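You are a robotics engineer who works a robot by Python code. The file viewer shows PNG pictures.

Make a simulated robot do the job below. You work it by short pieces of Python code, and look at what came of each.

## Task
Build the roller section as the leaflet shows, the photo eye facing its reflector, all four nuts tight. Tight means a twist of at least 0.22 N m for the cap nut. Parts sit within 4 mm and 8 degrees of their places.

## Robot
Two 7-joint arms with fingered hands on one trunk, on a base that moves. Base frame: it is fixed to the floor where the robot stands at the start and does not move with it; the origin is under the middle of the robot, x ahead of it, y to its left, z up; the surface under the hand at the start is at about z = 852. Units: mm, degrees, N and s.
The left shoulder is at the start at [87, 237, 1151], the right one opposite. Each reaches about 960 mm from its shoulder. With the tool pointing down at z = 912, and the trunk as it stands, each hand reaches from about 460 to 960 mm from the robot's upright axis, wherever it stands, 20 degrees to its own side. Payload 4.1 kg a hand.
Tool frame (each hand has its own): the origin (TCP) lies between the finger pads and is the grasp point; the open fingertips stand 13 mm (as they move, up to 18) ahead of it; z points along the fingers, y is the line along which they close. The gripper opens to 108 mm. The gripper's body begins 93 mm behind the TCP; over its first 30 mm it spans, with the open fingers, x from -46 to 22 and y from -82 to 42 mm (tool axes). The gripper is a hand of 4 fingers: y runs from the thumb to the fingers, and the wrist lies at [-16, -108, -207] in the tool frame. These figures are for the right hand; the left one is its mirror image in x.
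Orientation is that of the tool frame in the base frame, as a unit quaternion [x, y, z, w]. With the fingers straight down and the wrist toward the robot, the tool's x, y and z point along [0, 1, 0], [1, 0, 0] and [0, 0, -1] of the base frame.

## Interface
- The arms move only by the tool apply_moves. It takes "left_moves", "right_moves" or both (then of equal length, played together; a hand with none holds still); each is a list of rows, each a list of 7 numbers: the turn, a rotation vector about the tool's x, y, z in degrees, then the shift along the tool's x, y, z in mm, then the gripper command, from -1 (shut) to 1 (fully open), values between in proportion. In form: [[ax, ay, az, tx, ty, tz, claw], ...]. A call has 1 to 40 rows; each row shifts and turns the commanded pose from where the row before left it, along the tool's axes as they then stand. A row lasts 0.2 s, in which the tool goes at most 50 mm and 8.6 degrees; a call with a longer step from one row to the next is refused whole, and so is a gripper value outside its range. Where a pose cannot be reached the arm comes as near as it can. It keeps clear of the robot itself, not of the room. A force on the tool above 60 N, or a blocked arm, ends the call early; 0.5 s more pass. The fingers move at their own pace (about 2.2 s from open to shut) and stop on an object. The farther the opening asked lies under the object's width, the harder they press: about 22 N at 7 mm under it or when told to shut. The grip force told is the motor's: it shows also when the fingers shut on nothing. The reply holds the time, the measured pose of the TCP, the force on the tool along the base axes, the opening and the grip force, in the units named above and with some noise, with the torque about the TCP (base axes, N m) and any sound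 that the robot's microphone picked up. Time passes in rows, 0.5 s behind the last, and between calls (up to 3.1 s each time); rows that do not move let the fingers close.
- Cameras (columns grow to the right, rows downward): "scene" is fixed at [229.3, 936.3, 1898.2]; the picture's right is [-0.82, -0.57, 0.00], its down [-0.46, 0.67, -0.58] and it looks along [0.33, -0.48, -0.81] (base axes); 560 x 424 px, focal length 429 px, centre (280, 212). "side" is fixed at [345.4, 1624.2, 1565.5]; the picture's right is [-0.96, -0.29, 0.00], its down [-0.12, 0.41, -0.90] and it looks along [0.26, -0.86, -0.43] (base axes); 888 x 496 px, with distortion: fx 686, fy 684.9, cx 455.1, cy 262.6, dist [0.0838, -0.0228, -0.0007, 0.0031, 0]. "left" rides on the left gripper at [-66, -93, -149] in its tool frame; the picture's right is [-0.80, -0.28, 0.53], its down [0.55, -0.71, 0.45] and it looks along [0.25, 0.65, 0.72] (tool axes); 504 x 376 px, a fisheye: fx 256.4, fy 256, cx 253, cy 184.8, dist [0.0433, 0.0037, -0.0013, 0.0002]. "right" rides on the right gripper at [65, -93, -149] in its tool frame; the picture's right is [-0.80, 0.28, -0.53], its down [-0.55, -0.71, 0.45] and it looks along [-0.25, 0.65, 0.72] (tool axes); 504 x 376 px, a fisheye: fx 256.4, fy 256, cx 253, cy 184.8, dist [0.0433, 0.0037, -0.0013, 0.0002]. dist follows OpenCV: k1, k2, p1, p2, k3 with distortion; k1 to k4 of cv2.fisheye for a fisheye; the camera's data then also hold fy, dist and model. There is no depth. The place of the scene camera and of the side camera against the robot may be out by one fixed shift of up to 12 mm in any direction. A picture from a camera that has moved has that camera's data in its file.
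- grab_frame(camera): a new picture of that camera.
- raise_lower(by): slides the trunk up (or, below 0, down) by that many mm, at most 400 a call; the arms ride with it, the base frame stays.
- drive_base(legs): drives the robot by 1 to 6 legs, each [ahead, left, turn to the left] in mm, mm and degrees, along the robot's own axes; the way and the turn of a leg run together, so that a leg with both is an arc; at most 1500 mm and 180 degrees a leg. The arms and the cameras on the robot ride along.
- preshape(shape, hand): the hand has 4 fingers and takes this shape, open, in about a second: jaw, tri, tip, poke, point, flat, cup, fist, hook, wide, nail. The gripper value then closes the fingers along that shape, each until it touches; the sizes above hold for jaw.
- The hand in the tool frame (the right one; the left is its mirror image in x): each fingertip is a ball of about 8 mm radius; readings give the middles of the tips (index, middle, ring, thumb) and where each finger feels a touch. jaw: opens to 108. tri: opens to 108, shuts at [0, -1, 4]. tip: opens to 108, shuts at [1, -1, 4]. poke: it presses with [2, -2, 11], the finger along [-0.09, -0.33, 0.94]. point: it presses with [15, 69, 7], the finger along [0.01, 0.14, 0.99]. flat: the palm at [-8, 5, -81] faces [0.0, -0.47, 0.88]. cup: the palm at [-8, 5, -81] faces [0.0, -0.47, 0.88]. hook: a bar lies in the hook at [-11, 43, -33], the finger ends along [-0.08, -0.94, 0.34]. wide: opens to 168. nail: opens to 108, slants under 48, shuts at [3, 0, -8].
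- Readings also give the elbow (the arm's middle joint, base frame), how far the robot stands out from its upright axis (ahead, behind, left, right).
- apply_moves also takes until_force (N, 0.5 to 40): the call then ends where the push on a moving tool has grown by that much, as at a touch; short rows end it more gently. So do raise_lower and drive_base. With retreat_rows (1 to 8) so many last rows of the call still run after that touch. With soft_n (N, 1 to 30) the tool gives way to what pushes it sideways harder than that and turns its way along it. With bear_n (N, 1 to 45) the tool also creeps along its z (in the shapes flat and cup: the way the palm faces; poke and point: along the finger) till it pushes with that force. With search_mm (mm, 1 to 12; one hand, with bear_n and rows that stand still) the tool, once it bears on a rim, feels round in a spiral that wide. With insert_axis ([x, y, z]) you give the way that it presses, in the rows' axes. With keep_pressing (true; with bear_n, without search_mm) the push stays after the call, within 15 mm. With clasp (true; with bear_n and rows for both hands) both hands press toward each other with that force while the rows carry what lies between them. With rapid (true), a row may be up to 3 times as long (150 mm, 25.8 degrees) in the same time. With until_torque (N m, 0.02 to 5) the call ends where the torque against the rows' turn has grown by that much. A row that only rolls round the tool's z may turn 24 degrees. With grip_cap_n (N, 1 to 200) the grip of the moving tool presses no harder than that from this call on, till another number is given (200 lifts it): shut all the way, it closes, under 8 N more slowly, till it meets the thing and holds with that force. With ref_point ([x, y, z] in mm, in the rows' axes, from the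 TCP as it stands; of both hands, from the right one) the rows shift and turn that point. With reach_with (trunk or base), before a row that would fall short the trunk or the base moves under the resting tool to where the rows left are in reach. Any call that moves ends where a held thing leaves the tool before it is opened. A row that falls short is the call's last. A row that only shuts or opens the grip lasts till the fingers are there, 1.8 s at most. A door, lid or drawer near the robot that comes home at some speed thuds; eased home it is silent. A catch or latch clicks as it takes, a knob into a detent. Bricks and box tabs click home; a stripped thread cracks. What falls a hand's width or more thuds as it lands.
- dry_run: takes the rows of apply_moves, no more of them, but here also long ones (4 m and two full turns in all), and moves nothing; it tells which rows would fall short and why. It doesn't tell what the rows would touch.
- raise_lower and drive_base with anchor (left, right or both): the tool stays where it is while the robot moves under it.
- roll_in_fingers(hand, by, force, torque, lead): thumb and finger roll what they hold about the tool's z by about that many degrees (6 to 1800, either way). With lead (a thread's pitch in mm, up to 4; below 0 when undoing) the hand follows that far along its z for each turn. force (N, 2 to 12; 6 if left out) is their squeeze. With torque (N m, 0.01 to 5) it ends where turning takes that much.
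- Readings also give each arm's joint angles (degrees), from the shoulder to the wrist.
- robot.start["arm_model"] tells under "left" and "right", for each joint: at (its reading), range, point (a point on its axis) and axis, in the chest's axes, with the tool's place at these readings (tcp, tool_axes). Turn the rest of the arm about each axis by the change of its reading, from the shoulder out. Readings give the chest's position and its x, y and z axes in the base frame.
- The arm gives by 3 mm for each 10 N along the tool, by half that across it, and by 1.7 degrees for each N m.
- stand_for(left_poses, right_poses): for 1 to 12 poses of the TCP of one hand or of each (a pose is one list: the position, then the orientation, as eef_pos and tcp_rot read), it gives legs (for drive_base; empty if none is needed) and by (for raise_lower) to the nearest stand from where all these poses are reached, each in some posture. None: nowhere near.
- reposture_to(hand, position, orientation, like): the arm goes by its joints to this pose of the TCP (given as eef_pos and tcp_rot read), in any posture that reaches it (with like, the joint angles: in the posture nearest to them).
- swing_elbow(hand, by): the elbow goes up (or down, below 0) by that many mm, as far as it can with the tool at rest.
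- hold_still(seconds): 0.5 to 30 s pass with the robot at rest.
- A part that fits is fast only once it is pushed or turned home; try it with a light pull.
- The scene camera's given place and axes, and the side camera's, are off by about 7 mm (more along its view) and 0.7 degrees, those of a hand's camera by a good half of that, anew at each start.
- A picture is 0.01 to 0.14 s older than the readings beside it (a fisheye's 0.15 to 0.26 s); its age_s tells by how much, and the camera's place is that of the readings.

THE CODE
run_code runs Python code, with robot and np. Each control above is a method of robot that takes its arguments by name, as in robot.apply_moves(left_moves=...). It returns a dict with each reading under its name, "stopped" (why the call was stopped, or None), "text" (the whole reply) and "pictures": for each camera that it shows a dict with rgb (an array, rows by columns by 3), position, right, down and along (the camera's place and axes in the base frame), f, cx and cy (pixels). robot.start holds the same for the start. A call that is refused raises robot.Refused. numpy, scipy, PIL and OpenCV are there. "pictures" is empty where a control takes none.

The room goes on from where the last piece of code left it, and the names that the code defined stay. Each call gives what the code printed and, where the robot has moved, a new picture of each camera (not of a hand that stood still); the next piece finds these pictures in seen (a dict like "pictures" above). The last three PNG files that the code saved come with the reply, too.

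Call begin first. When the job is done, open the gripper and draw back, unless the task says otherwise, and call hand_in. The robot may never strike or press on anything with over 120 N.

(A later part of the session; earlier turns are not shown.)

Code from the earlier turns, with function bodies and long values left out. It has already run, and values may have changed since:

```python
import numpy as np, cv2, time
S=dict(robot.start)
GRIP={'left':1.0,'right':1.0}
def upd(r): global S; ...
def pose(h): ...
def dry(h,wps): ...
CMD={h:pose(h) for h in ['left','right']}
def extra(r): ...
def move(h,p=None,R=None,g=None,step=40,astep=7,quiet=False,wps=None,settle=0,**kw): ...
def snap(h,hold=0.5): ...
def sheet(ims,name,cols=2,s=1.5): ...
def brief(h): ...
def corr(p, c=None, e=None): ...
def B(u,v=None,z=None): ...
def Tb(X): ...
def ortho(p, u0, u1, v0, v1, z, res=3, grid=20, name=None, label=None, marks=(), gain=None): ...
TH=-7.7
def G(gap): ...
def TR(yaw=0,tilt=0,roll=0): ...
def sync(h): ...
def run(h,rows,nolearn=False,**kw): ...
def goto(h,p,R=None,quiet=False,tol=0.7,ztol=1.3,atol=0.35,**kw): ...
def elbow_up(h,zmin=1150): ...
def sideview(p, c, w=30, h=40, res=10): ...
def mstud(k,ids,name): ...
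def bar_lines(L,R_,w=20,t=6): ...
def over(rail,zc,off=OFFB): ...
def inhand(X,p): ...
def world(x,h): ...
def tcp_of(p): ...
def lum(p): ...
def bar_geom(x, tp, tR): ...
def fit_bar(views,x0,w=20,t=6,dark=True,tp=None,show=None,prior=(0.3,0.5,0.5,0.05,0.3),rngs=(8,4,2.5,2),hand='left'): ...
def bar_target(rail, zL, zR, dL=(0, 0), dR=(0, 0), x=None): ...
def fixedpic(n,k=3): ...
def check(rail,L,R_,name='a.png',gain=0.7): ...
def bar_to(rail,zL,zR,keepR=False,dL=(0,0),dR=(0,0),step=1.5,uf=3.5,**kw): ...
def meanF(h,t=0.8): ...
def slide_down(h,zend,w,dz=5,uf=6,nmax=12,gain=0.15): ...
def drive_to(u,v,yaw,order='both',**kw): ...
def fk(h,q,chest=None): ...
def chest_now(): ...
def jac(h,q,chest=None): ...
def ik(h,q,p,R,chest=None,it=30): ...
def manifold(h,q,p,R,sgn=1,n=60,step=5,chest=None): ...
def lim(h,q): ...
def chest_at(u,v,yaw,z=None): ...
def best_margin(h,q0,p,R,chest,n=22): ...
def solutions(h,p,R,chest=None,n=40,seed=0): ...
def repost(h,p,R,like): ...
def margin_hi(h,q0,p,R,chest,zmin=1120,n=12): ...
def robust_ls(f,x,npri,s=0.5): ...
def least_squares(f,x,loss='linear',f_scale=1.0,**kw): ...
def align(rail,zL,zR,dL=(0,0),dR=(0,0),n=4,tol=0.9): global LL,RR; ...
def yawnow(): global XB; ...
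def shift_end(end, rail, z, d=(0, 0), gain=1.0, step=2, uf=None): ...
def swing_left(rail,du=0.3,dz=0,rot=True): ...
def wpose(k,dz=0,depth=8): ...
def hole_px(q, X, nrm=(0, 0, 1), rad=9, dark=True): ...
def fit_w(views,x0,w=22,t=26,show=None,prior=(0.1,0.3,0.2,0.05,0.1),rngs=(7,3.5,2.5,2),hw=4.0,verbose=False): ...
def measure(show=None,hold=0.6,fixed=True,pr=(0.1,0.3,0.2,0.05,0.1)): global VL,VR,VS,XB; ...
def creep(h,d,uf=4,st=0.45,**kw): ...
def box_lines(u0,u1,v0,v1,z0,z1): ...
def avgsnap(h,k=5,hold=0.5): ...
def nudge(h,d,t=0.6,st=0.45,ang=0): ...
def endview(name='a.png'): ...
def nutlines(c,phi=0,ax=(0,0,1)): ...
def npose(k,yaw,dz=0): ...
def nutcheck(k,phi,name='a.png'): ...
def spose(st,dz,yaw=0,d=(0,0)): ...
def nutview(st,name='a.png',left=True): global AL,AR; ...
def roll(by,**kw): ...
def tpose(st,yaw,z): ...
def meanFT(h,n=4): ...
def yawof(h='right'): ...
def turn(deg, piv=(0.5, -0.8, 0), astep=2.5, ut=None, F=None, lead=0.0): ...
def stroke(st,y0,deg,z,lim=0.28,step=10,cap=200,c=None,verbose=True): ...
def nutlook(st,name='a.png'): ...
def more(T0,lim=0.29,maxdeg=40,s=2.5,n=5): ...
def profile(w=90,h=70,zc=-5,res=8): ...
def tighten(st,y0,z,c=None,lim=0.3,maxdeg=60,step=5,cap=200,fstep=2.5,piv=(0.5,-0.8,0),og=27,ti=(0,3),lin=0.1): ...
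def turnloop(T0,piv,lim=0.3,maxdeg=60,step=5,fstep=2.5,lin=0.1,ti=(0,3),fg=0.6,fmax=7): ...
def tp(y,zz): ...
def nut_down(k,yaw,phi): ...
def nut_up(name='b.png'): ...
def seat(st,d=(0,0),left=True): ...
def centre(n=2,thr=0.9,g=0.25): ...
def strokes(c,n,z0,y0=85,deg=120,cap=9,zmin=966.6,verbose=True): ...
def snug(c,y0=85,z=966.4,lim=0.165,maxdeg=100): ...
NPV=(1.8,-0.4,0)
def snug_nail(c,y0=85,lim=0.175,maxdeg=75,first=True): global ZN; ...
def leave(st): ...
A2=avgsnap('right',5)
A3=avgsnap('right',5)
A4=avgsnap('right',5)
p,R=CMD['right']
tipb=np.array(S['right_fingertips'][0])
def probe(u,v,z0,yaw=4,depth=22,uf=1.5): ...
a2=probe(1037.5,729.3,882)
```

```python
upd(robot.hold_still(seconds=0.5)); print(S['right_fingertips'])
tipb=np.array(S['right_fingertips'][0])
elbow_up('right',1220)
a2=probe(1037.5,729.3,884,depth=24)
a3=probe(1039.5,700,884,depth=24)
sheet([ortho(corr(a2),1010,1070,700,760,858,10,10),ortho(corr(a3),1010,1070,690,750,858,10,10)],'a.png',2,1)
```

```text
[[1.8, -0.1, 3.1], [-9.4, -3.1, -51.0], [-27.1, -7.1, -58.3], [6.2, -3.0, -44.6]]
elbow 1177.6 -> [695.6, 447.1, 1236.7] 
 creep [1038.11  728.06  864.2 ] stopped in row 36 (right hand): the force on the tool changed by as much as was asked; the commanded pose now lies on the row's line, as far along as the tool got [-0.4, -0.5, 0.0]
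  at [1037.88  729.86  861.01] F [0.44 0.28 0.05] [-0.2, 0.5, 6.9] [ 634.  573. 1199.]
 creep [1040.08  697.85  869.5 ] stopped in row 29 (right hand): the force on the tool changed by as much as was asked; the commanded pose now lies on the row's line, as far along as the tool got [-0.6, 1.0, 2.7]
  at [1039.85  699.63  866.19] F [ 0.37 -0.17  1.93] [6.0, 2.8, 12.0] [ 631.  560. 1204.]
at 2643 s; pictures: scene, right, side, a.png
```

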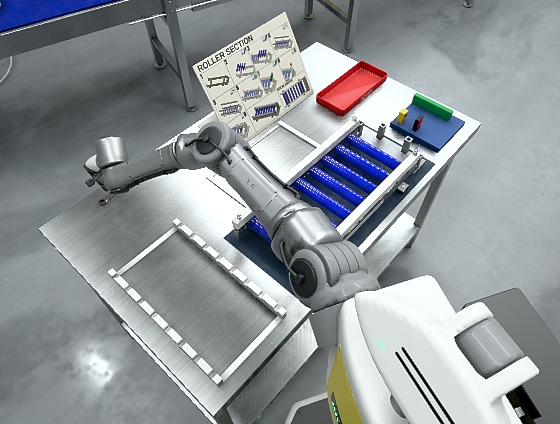

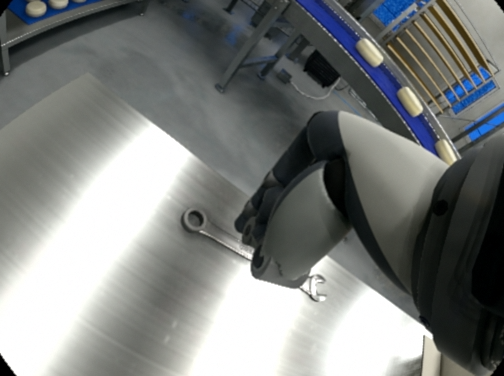

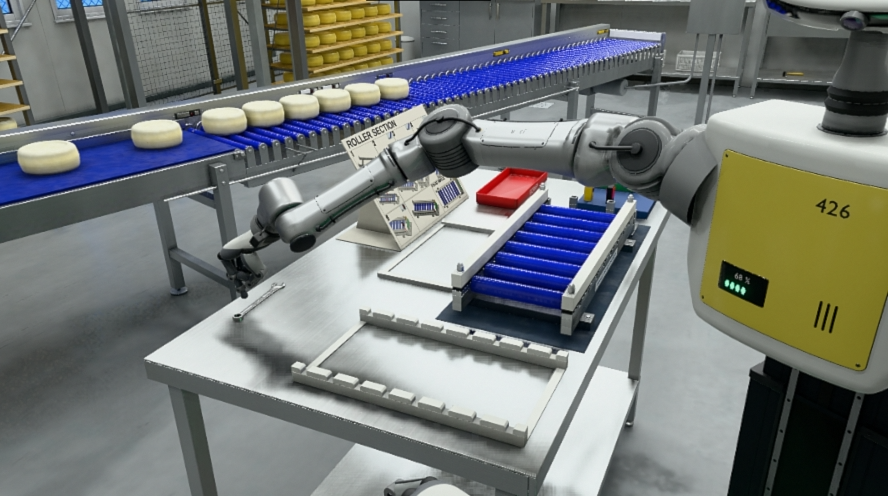

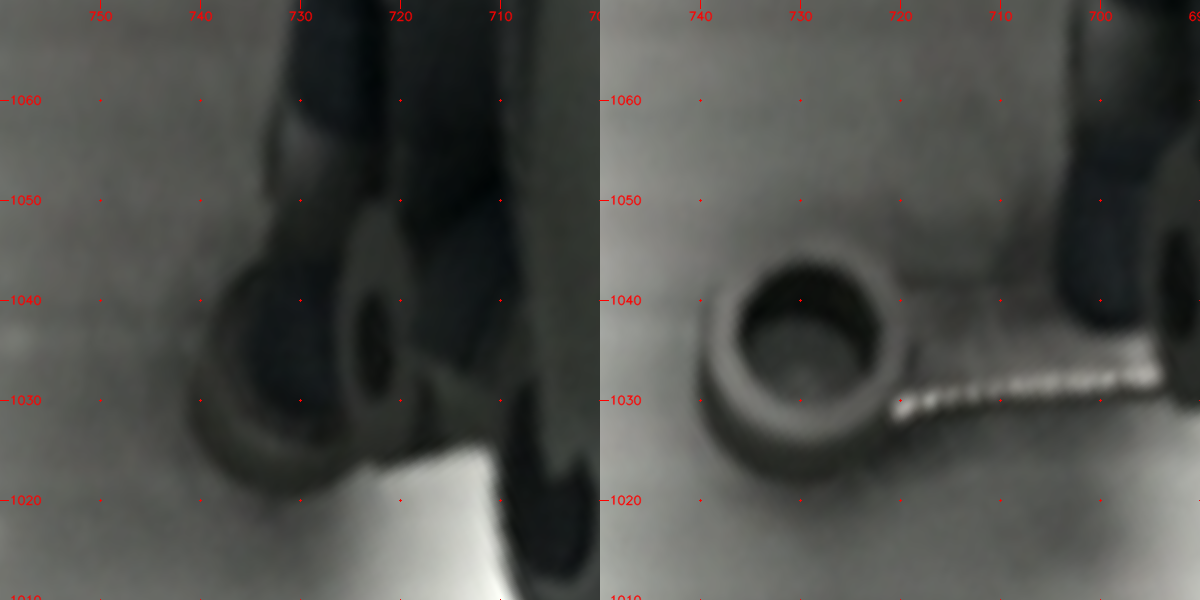

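```python
upd(robot.preshape(shape='nail',hand='right')); GRIP['right']=1
run('right',[[0,0,0,0,0,0,float(G(24))]]*3)
def sp(u,v,z,yaw=4): R=TR(yaw,0); return B(u,v,z)-R.apply(NPV),R
goto('right',*sp(1042,655,872),step=15)
A5=avgsnap('right',5)
print(S['right_fingertips'],S['right_finger_gap'],Tb(corr(A5)['position']))
F0s,T0s=meanFT('right',8); print(F0s,T0s)
ortho(corr(A5),1010,1080,620,750,858,10,10,name='a.png');
```

```text
goto right True T [1042.6   653.08  871.6 ] err [-0.05  0.16  0.4 ] [ 0.    0.   -0.14] elb [ 693.  452. 1213.] gap 24.8 tries 4
[[2.0, 20.0, -7.2], [-9.4, -3.1, -51.0], [-26.6, -7.5, -60.7], [0.3, -20.5, -9.7]] 24.8 [ 936.34  708.48 1027.11]
[ 0.05 -0.13 -0.12] [0.   0.01 0.01]
at 2655 s; pictures: scene, right, side, a.png
```

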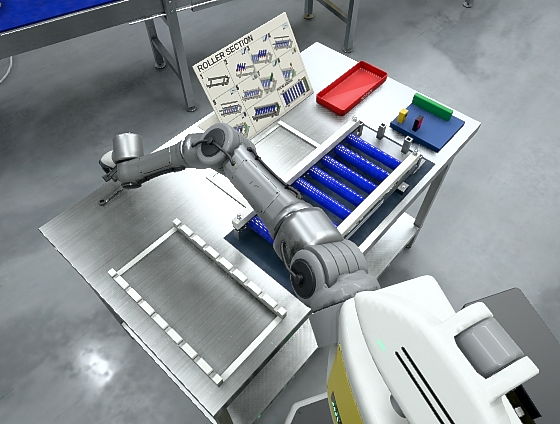

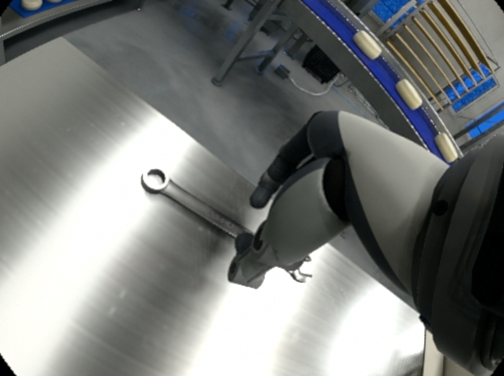

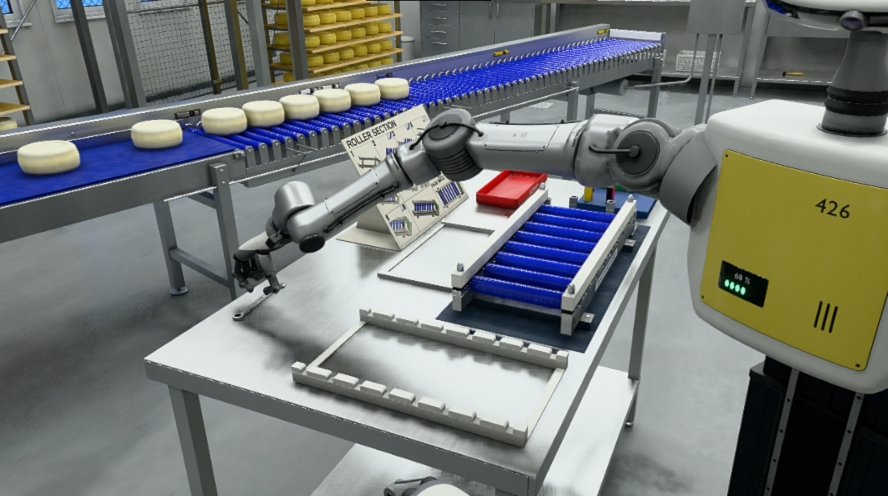

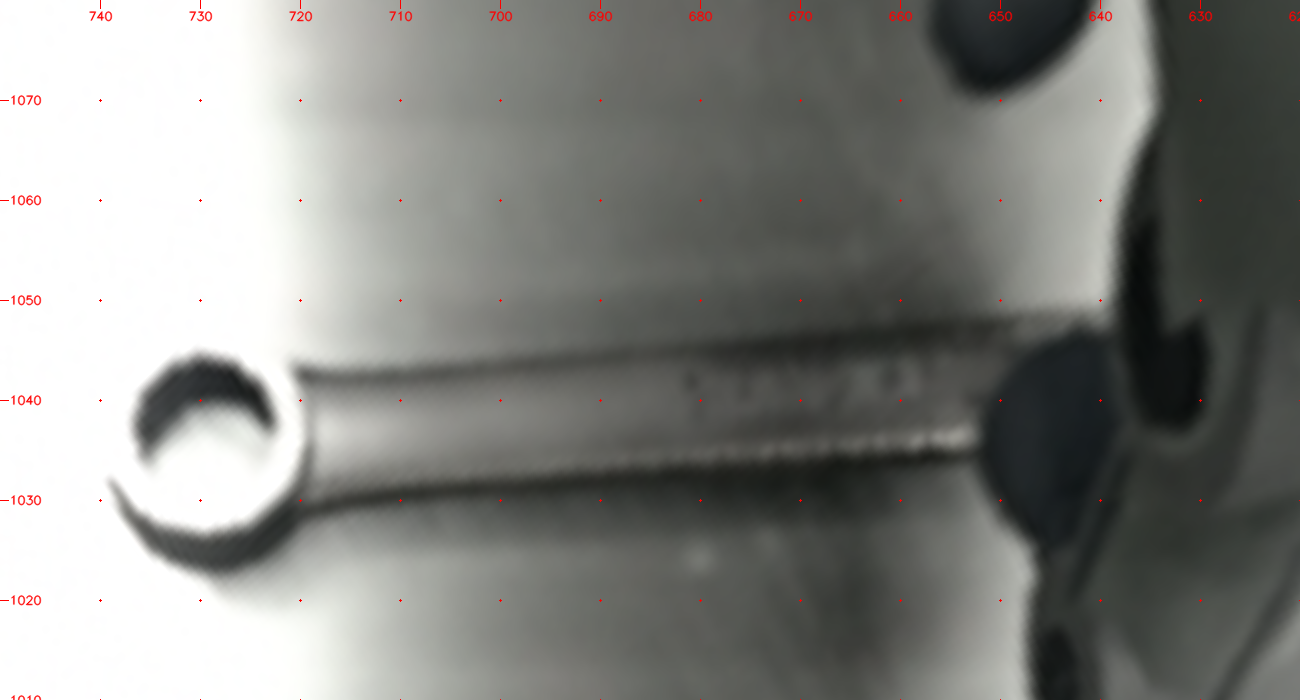

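```python
goto('right',*sp(1041.5,655,858),step=6)
r=creep('right',[0,0,-9],uf=2,st=0.6); print(S['right_touch'])
r=run('right',[[0,0,0,0,0,0,-1.]]*3,grip_cap_n=5,bear_n=3); print(brief('right'),extra(r),S['right_touch'],S['right_fingertips'])
sync('right')
r=run('right',[[0,0,0,0,0,0,-1.]]*3,grip_cap_n=10); print(brief('right'),extra(r),S['right_touch'],S['right_fingertips'])
A6=avgsnap('right',3)
ortho(corr(A6),1010,1080,620,750,858,10,10,name='a.png');
```

```text
goto right True T [1042.35  652.65  857.8 ] err [-0.25  0.63  0.2 ] [ 0.16 -0.01 -0.14] elb [ 694.  454. 1199.] gap 24.8 tries 5
 creep [1041.92  652.89  850.9 ] stopped in row 14 (right hand): the force on the tool changed by as much as was asked; the commanded pose now lies on the row's line, as far along as the tool got [0.6, -0.7, 0.5]
[[5.1, 16.6, 0.7], None, None, None]
right t=2665.3 pos=[1119.   507.9  851.6] eul=[-0.16 -0.17 -3.73] F=[0.4, -0.9, 2.2] T=[-0.01, -0.01, -0.03] gap=8.6 gf=5.4 elb=[ 692.  456. 1195.] stop=None  [[3.6, 5.4, -2.5], None, None, [-2.7, -7.6, -2.0]] [[2.6, 10.3, -7.8], [-9.0, -3.0, -59.8], [-27.0, -5.6, -68.5], [0.6, -13.7, -9.3]]
right t=2666.1 pos=[1119.   507.9  851.6] eul=[-0.16 -0.17 -3.73] F=[-0.5, -0.4, 1.9] T=[0.02, 0.01, -0.03] gap=8.6 gf=5.4 elb=[ 692.  456. 1195.] stop=None  [[2.9, 5.9, -3.5], None, None, [-2.3, -8.2, -2.4]] [[2.6, 10.3, -7.8], [-9.2, -2.8, -57.9], [-27.2, -5.8, -66.2], [0.6, -13.7, -9.3]]
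at 2667 s; pictures: scene, right, side, a.png
```

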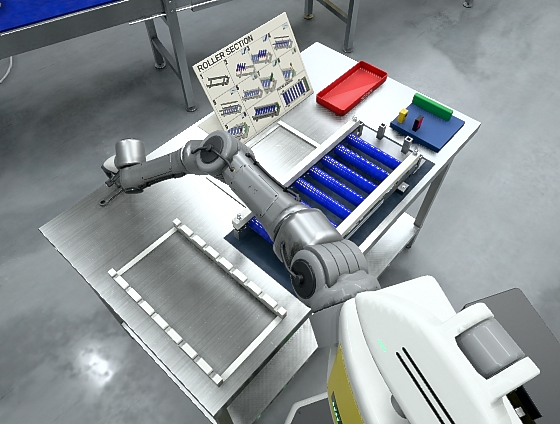

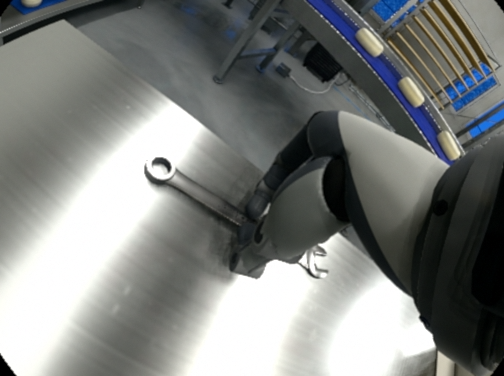

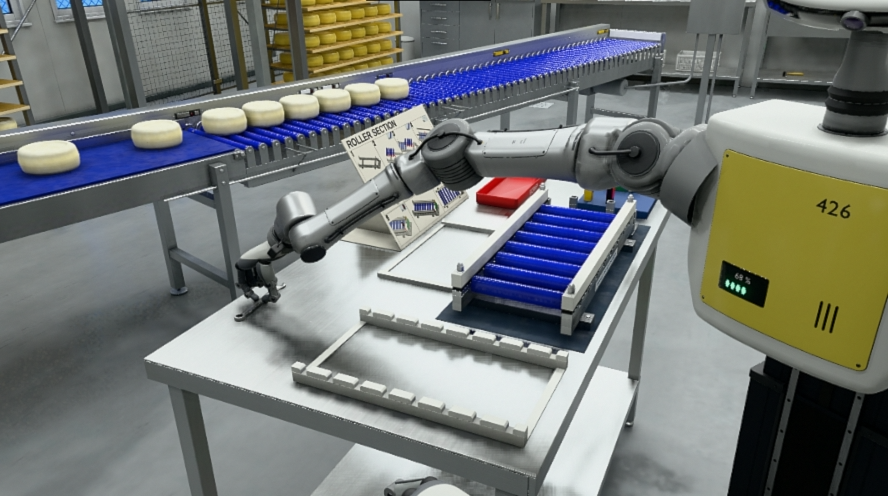

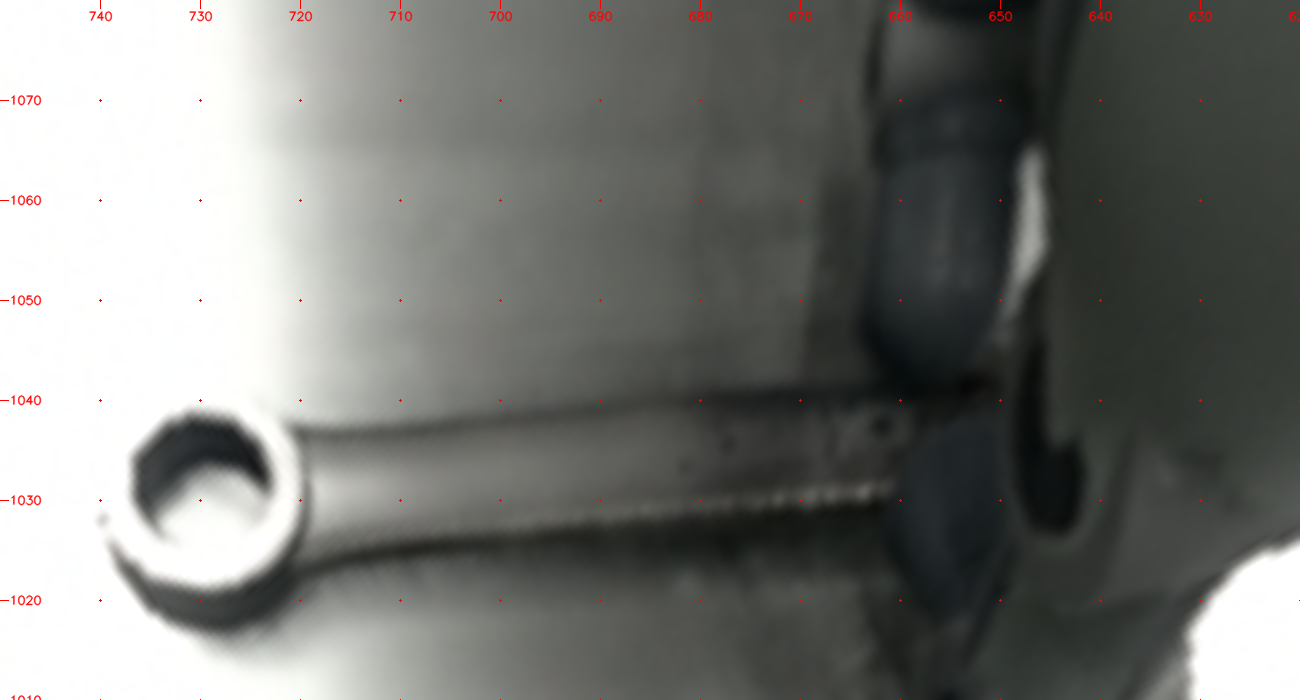

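```python
p,R=CMD['right']; r=move('right',p+[0,0,8],R,step=2)
F,T=meanFT('right',6); print(F-F0s,T-T0s,S['right_touch'],S['right_fingertips'],S['right_finger_gap'],S['right_grip_force'])
A7=avgsnap('right',3)
q=fixedpic('side')
sheet([ortho(corr(A7),1010,1080,560,750,865,7,10),sideview(q,B(1040,655,860),190,35,7)],'a.png',1,1)
```

```text
right t=2668.1 pos=[1120.1  507.   858. ] eul=[-0.16 -0.01 -3.56] F=[-0.7, -1.2, 0.4] T=[-0.01, 0.0, 0.01] gap=5.4 gf=10.0 elb=[ 690.  455. 1204.] stop=None 
[-0.03  0.09 -0.56] [ 0.02 -0.01 -0.03] [[-0.3, 5.8, -1.2], None, None, [-3.5, -7.6, -1.2]] [[3.3, 10.3, -6.8], [-9.4, -1.7, -62.9], [-26.9, -3.9, -69.9], [0.8, -11.2, -9.7]] 4.5 9.7
at 2672 s; pictures: scene, right, side, a.png
```

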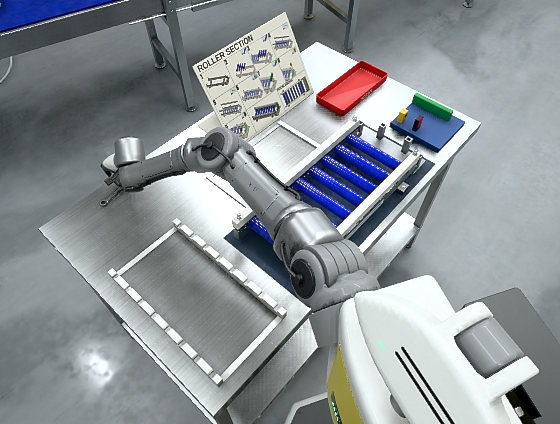

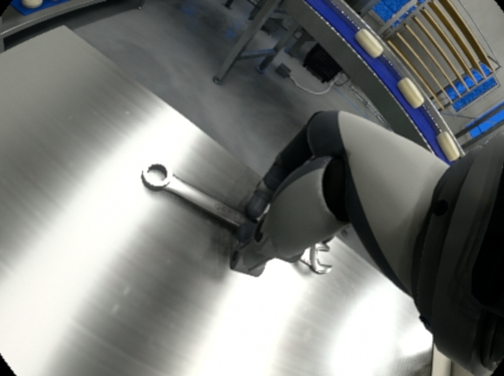

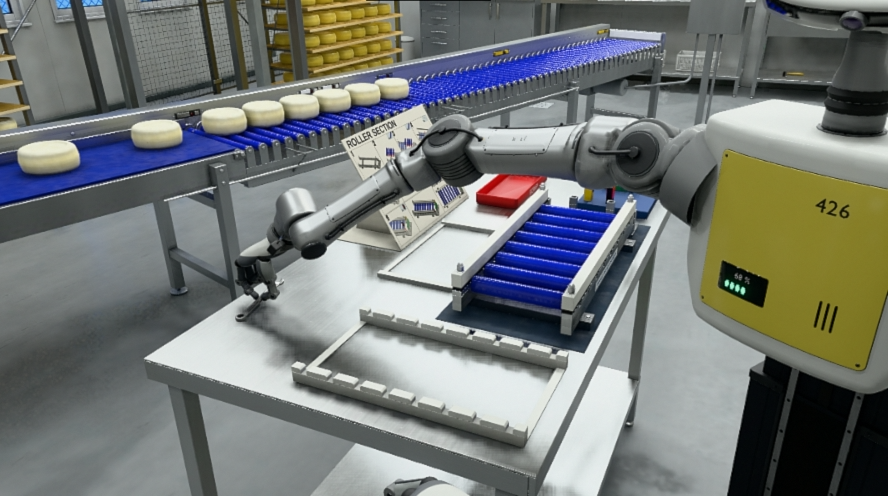

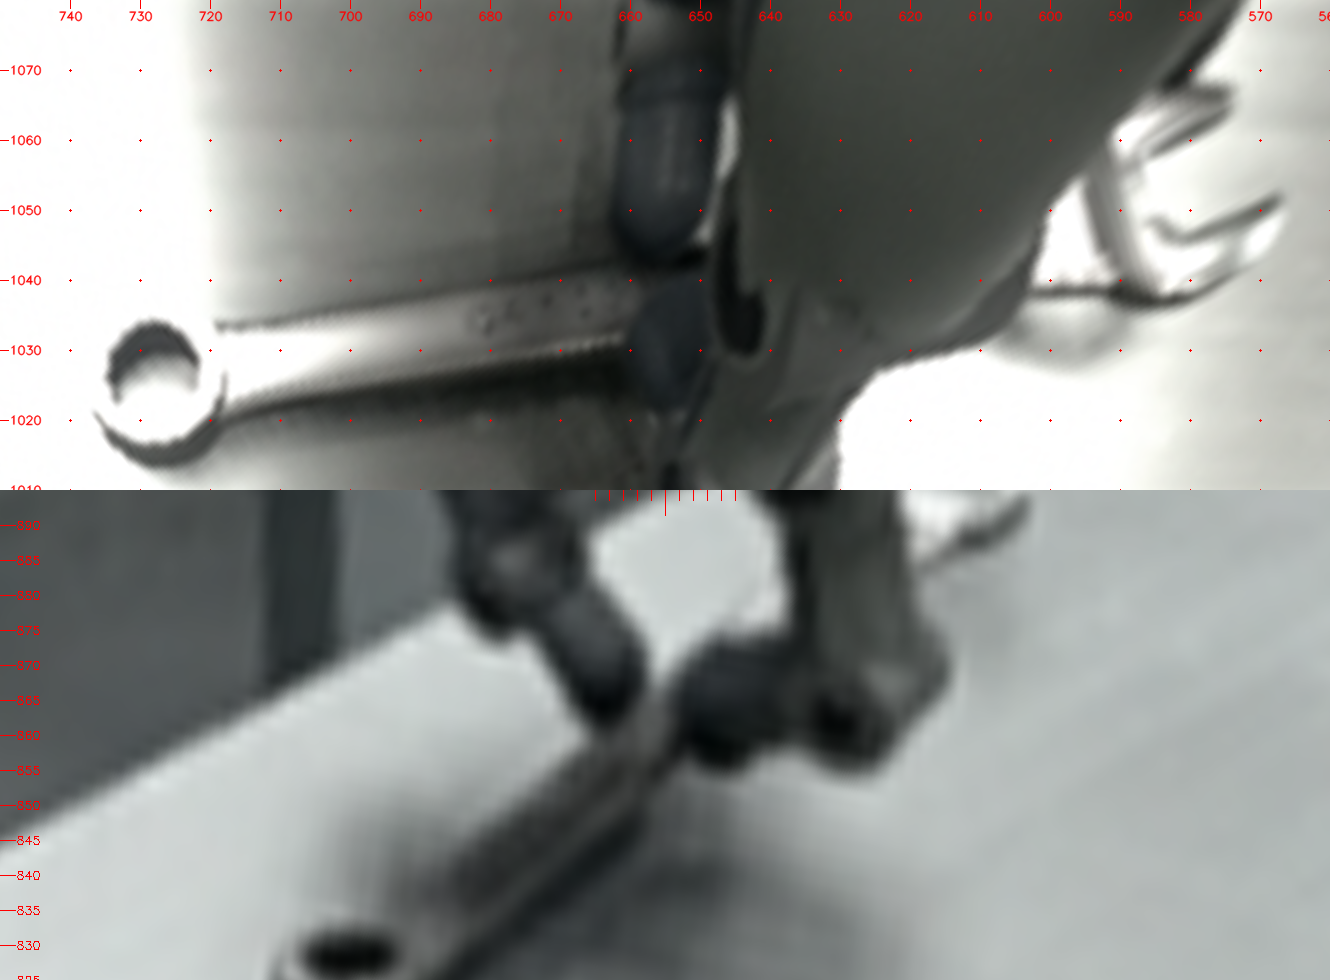

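```python
r=creep('right',[0,0,-9],uf=1.5,st=0.7)
run('right',[[0,0,0,0,0,0,float(G(24))]]*3,grip_cap_n=5)
p,R=CMD['right']; move('right',p+[0,0,40],R,step=8)
move('right',B(900,560,1020),TR(4,0),step=25); print(Tb(S['right_elbow']))
A8=avgsnap('right',3)
move('right',B(900,400,1130),TR(0,0),step=25) if False else None
sheet([ortho(corr(A8),700,1100,400,900,858,2,50),ortho(fixedpic('side'),650,1050,200,900,862,2,50)],'a.png',1,1)
```

```text
creep [1040.66  653.22  853.2 ] stopped in row 11 (right hand): the force on the tool changed by as much as was asked; the commanded pose now lies on the row's line, as far along as the tool got [-0.9, -0.3, 0.6]
right t=2677.5 pos=[1119.8  507.   891.6] eul=[-0.16 -0.01 -3.56] F=[-0.3, 0.3, -0.1] T=[0.0, -0.01, 0.03] gap=23.2 gf=0.1 elb=[ 690.  442. 1225.] stop=None 
right t=2679.9 pos=[ 966.7  435.2 1021.1] eul=[ 0.    0.   -4.21] F=[-0.6, 0.5, 0.5] T=[0.05, 0.01, -0.03] gap=23.2 gf=0.1 elb=[ 593.  390. 1450.] stop=None 
[ 535.66  465.47 1449.9 ]
at 2680 s; pictures: scene, right, side, a.png
```

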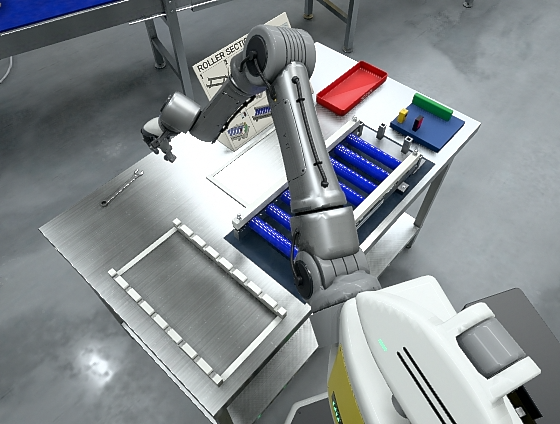

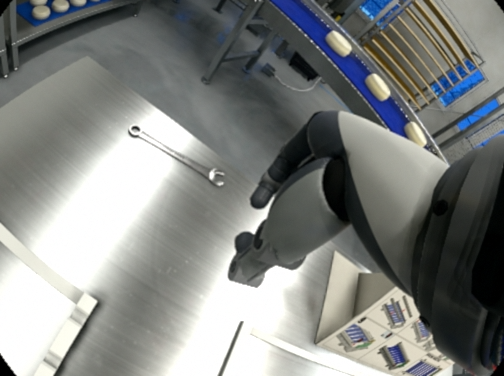

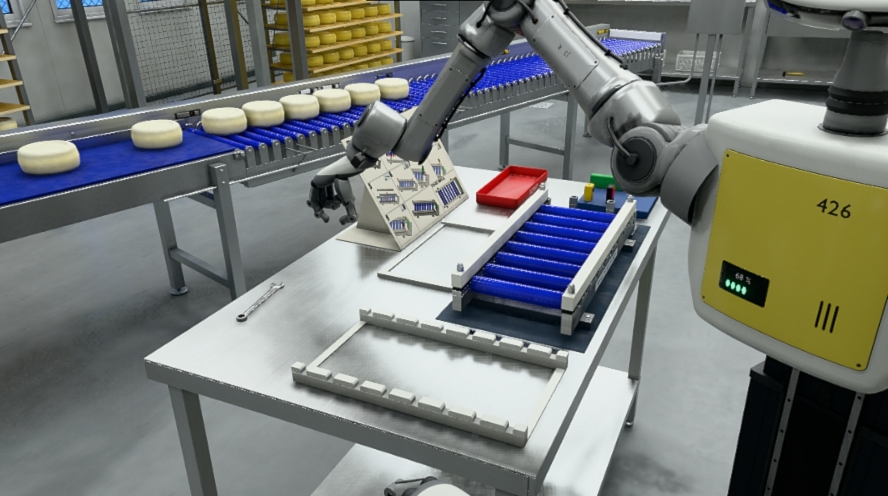

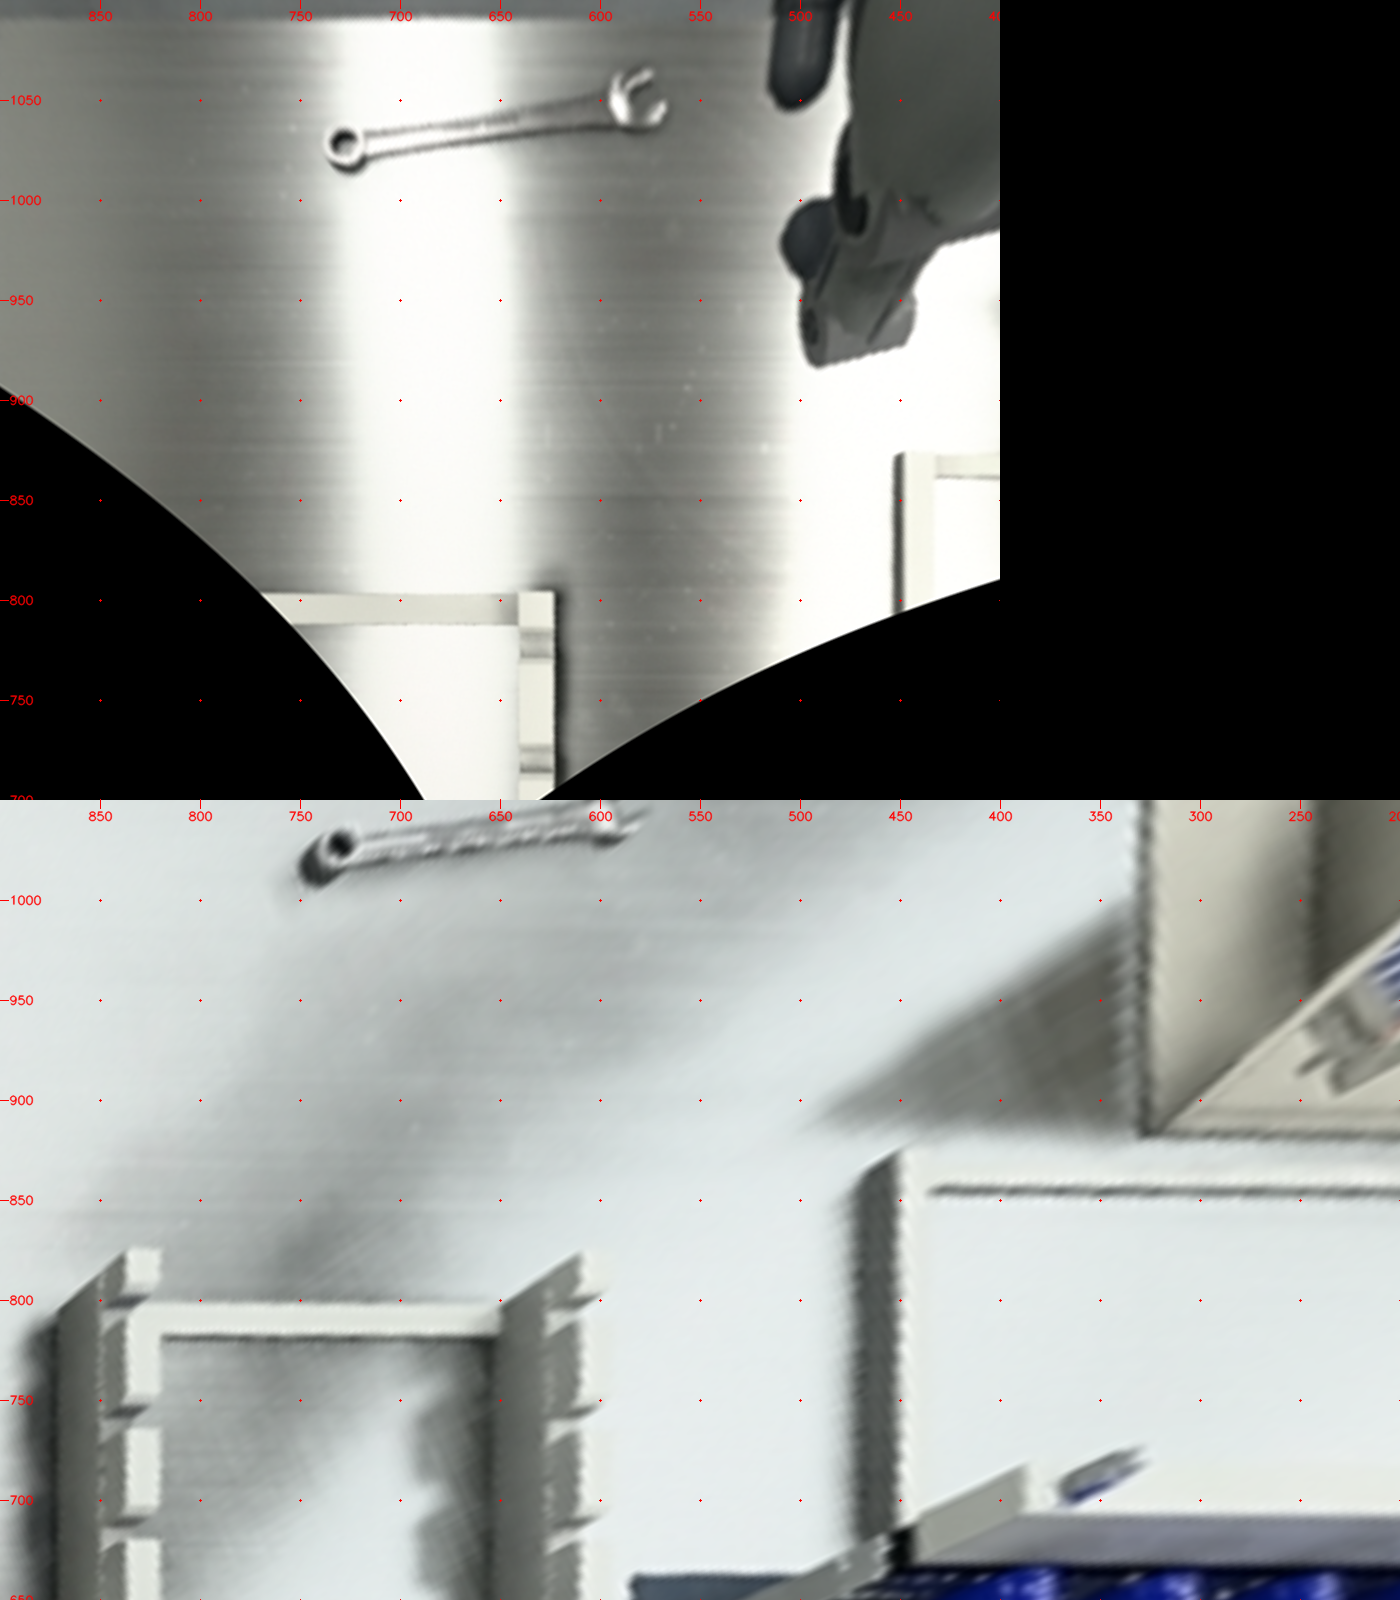

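```python
move('right',B(850,480,930),TR(0,0),step=20); print(Tb(S['right_elbow']),S['right_joint angles'])
A9=avgsnap('right',3)
move('right',B(850,400,930),TR(0,0),step=20); 
A10=avgsnap('right',3)
sheet([ortho(corr(A9),760,900,410,660,862,4,20,gain=2),ortho(corr(A10),760,900,410,660,862,4,20,gain=2)],'a.png',1,1)
print(Tb(corr(A9)['position']),Tb(corr(A10)['position']))
```

```text
right t=2682.2 pos=[905.9 362.6 930.7] eul=[-0.16 -0.01 -7.95] F=[-0.2, 0.2, 0.0] T=[-0.02, 0.01, -0.02] gap=23.2 gf=0.0 elb=[ 571.  328. 1389.] stop=None 
[ 521.72  401.42 1388.8 ] [69.1, 124.7, -139.0, 96.0, -0.6, -10.1, 137.7]
right t=2683.7 pos=[899.5 319.5 930.6] eul=[-0.16 -0.01 -7.95] F=[0.1, -0.2, 0.0] T=[0.03, 0.0, -0.01] gap=23.2 gf=0.0 elb=[ 551.  310. 1381.] stop=None right hand out of reach, approached as far as the arm can: row 3 (row 3: joint 3 at its end (1 is at the shoulder); short by 5.0 mm and 0.0 degrees)
[ 747.47  543.31 1084.41] [ 746.33  500.28 1085.12]
at 2684 s; pictures: scene, right, side, a.png
```

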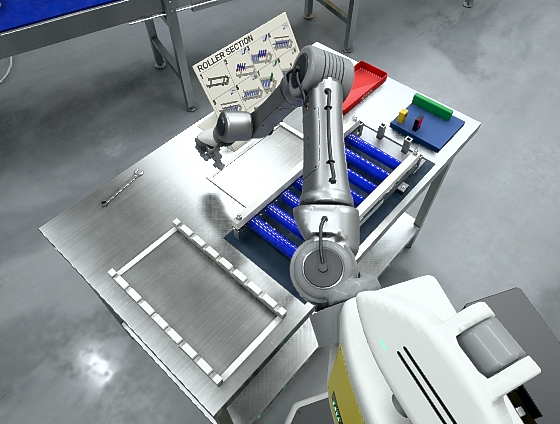

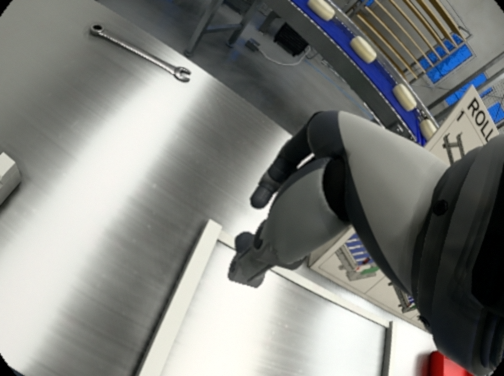

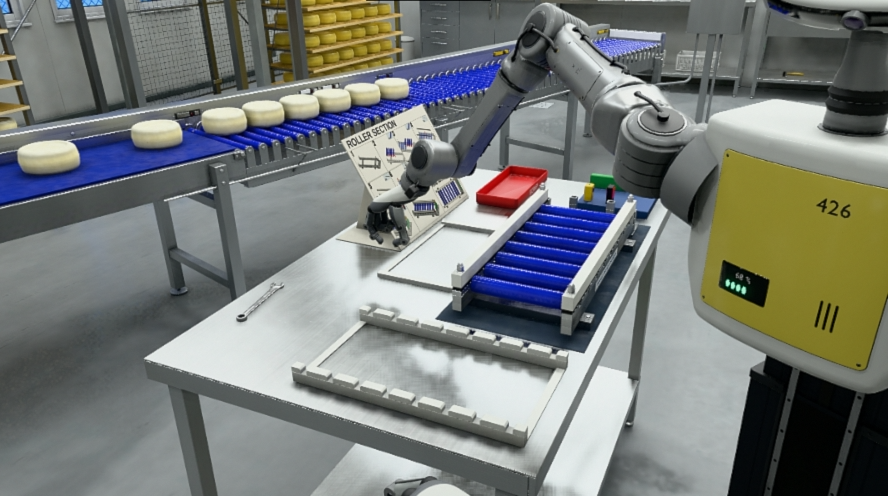

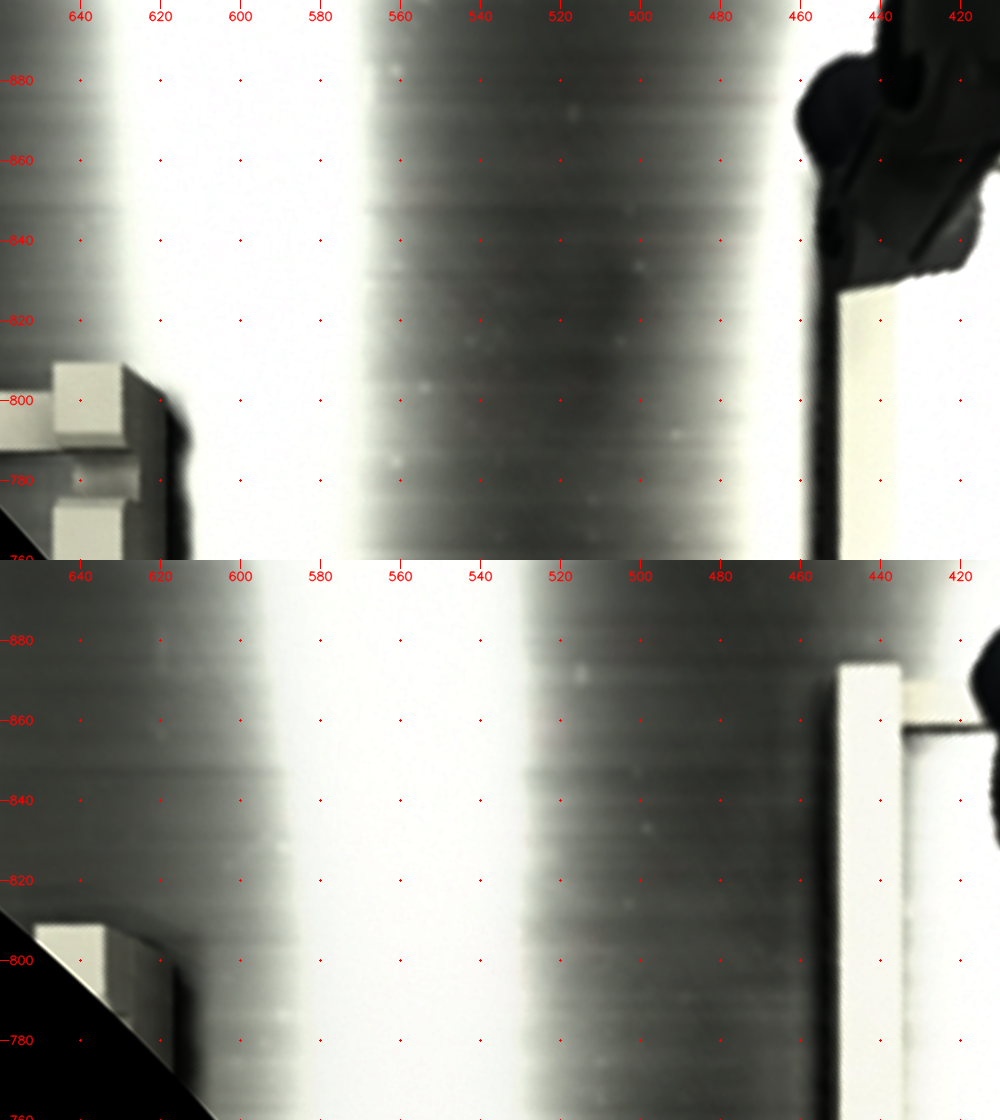

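```python
sync('right')
q0=[42,85,-86,50,90,-21,45]
for tgt,yw in (((1038,655,853),9),((940,590,870),9),((835,520,870),5),((835,520,870),25)):
    print(tgt,margin_hi('right',q0,B(*tgt),TR(yw,0),chest_now(),zmin=1100))
for st in ((15,700,45),(15,650,45),(15,600,50),(15,560,55)):
    print(st)
    for tgt,yw in (((1038,655,853),9),((835,520,870),5)):
        print('  ',tgt,margin_hi('right',q0,B(*tgt),TR(yw,0),chest_at(*st,1230),zmin=1100))
print(S['chest position'])
```

```text
(1038, 655, 853) (53, [42, 84, -94, 55, 91, -16, 49], [641, 571, 1234])
(940, 590, 870) (44, [-22, 95, -26, 83, 46, -21, 83], [584, 430, 1270])
(835, 520, 870) [None]
(835, 520, 870) (8, [-58, 74, 20, 100, 51, -25, 44], [476, 314, 1234])
(15, 700, 45)
   (1038, 655, 853) (41, [60, 66, -95, 43, 91, -28, 39], [621, 553, 1185])
   (835, 520, 870) (41, [-16, 94, -23, 103, 36, -37, 86], [500, 302, 1242])
(15, 650, 45)
   (1038, 655, 853) (38, [62, 61, -95, 40, 88, -30, 41], [621, 537, 1176])
   (835, 520, 870) (39, [-10, 80, -13, 105, 37, -54, 73], [495, 257, 1155])
(15, 600, 50)
   (1038, 655, 853) (41, [63, 64, -102, 43, 88, -28, 50], [632, 519, 1189])
   (835, 520, 870) (37, [-14, 83, -13, 107, 35, -54, 81], [523, 240, 1176])
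(15, 560, 55)
   (1038, 655, 853) (44, [61, 68, -102, 46, 86, -28, 55], [639, 506, 1195])
   (835, 520, 870) (36, [-20, 88, -13, 108, 34, -51, 91], [550, 236, 1211])
[112.6, 690.6, 1255.2]
at 2684 s; pictures: none, as the robot has not moved
```

```python
move('right',wps=[(B(880,520,1000),TR(5,0)),(B(930,850,1020),TR(24,0))],step=30); print(Tb(S['right_elbow']),S['right_joint angles'])
r=upd(robot.drive_base(legs=[[0,0,-13]])); sync('left'); sync('right')
x,y,hd=S['robot x, y, heading']; print(Tb([x,y,0]),hd-TH,r['stopped'],extra(r),Tb(pose('right')[0]))
print(dry('right',[(B(1038,655,900),TR(9,0)),(B(1038,655,852),TR(9,0)),(B(835,520,870),TR(5,0))]))
```

```text
right t=2687.9 pos=[1036.2  719.7 1018.3] eul=[ 0.07  0.48 16.01] F=[0.2, 0.2, 0.4] T=[0.02, 0.02, -0.01] gap=23.2 gf=0.1 elb=[ 673.  569. 1425.] stop=None 
[ 590.34  654.4  1425.2 ] [-62.7, 140.9, -3.8, 76.6, 15.8, 7.8, 147.8]
[ 17.67 698.47   0.  ] 47.1 None  [ 939.44  643.58 1019.4 ]
right hand would fall short: row 1, 2, 3, 4, 5, 6 (row 1: joint 1 at its end (1 is at the shoulder); short by 65.0 mm and 0.0 degrees; another posture of the arm reaches the last pose; with reach_with the robot looks for a place from which the rows are in reach)
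right fingertips at the last pose, as now bent (base frame): [[918.0, 404.0, 876.0], [894.0, 393.0, 920.0], [890.0, 376.0, 929.0], [878.0, 404.0, 878.0]]
at 2689 s; pictures: scene, right, left, side
```

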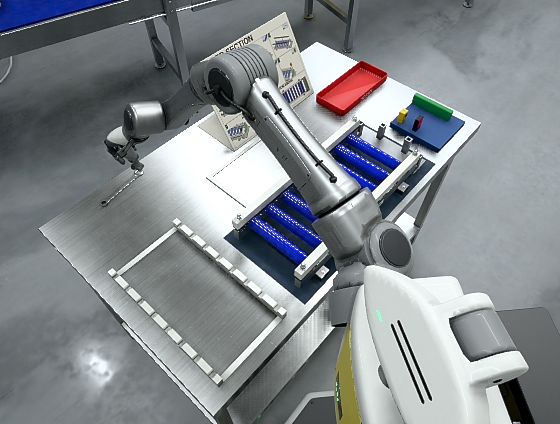

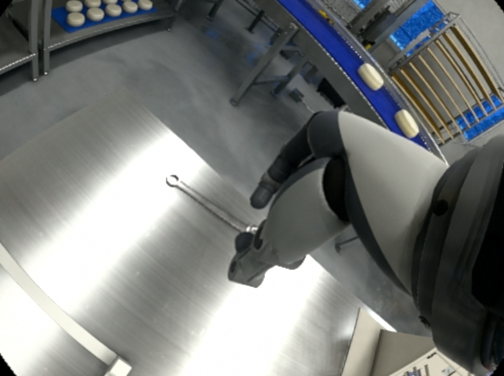

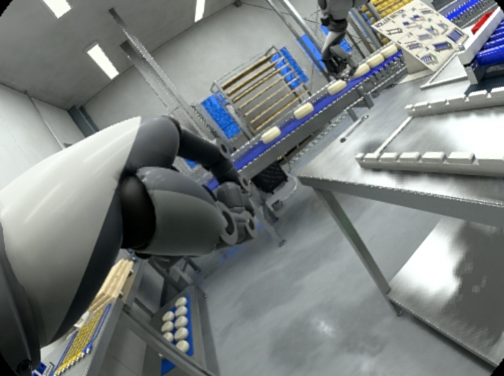

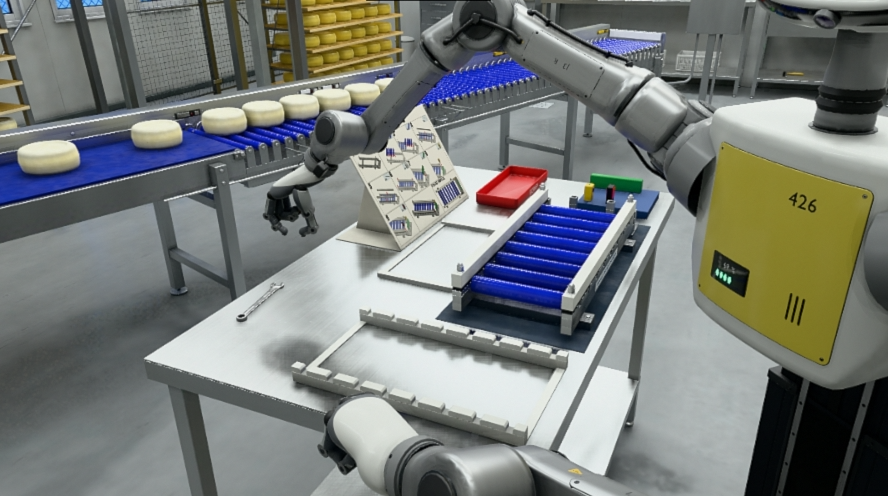

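```python
pt,Rt=B(980,700,1040),TR(9,0)
qa=np.array(S['right_joint angles'])
m=margin_hi('right',[60,75,-95,55,91,-28,39],pt,Rt,chest_now(),zmin=1200); print(m)
qb=np.array(m[1],float)
for s in np.linspace(0,1,7):
    p,R,pts,_=fk('right',qa+(qb-qa)*s); print(Tb(p).round(),Tb(pts[3]).round(),Tb(pts[5]).round())
```

```text
(60, [52, 87, -62, 80, 65, -53, 57], [606, 457, 1282])
[ 939.  642. 1021.] [ 571.  529. 1426.] [ 836.  605. 1229.]
[1003.  564. 1140.] [ 542.  461. 1450.] [ 843.  532. 1307.]
[1027.  481. 1189.] [ 523.  401. 1435.] [ 840.  468. 1330.]
[1031.  435. 1167.] [ 521.  364. 1392.] [ 844.  440. 1308.]
[1028.  460. 1108.] [ 539.  360. 1340.] [ 858.  464. 1268.]
[1016.  555. 1056.] [ 571.  393. 1298.] [ 874.  542. 1242.]
[ 985.  695. 1046.] [ 605.  455. 1284.] [ 878.  662. 1252.]
at 2689 s; pictures: none, as the robot has not moved
```

```python
pt,Rt=B(950,800,1060),TR(15,0)
m=margin_hi('right',qb,pt,Rt,chest_now(),zmin=1200); print(m)
qb=np.array(m[1],float)
P=np.array([Tb(fk('right',qa+(qb-qa)*s)[0]) for s in np.linspace(0,1,9)]); print(P.round())
if P[:,1].min()>440: repost('right',pt,Rt,[float(x) for x in qb])
print(dry('right',[(B(1038,655,900),TR(9,0)),(B(1038,655,852),TR(9,0)),(B(835,520,870),TR(5,0))]))
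```

```text
(60, [70, 83, -81, 84, 66, -53, 62], [620, 505, 1311])
[[ 939.  642. 1021.]
 [ 991.  575. 1120.]
 [1014.  503. 1171.]
 [1020.  451. 1170.]
 [1021.  441. 1132.]
 [1018.  482. 1081.]
 [1009.  568. 1042.]
 [ 988.  681. 1033.]
 [ 952.  796. 1060.]]
right t=2693.8 pos=[1048.2  665.4 1061.4] eul=[0.   0.   7.38] F=[0.4, 0.0, -1.0] T=[-0.01, 0.03, -0.01] gap=23.2 gf=0.0 elb=[ 680.  412. 1308.] stop=None [66.6, 83.0, -75.5, 84.8, 64.9, -54.8, 61.6] 
every row is in reach
right fingertips at the last pose, as now bent (base frame): [[917.0, 405.0, 876.0], [893.0, 394.0, 920.0], [889.0, 377.0, 929.0], [877.0, 405.0, 878.0]]
at 2694 s; pictures: scene, right, side
```

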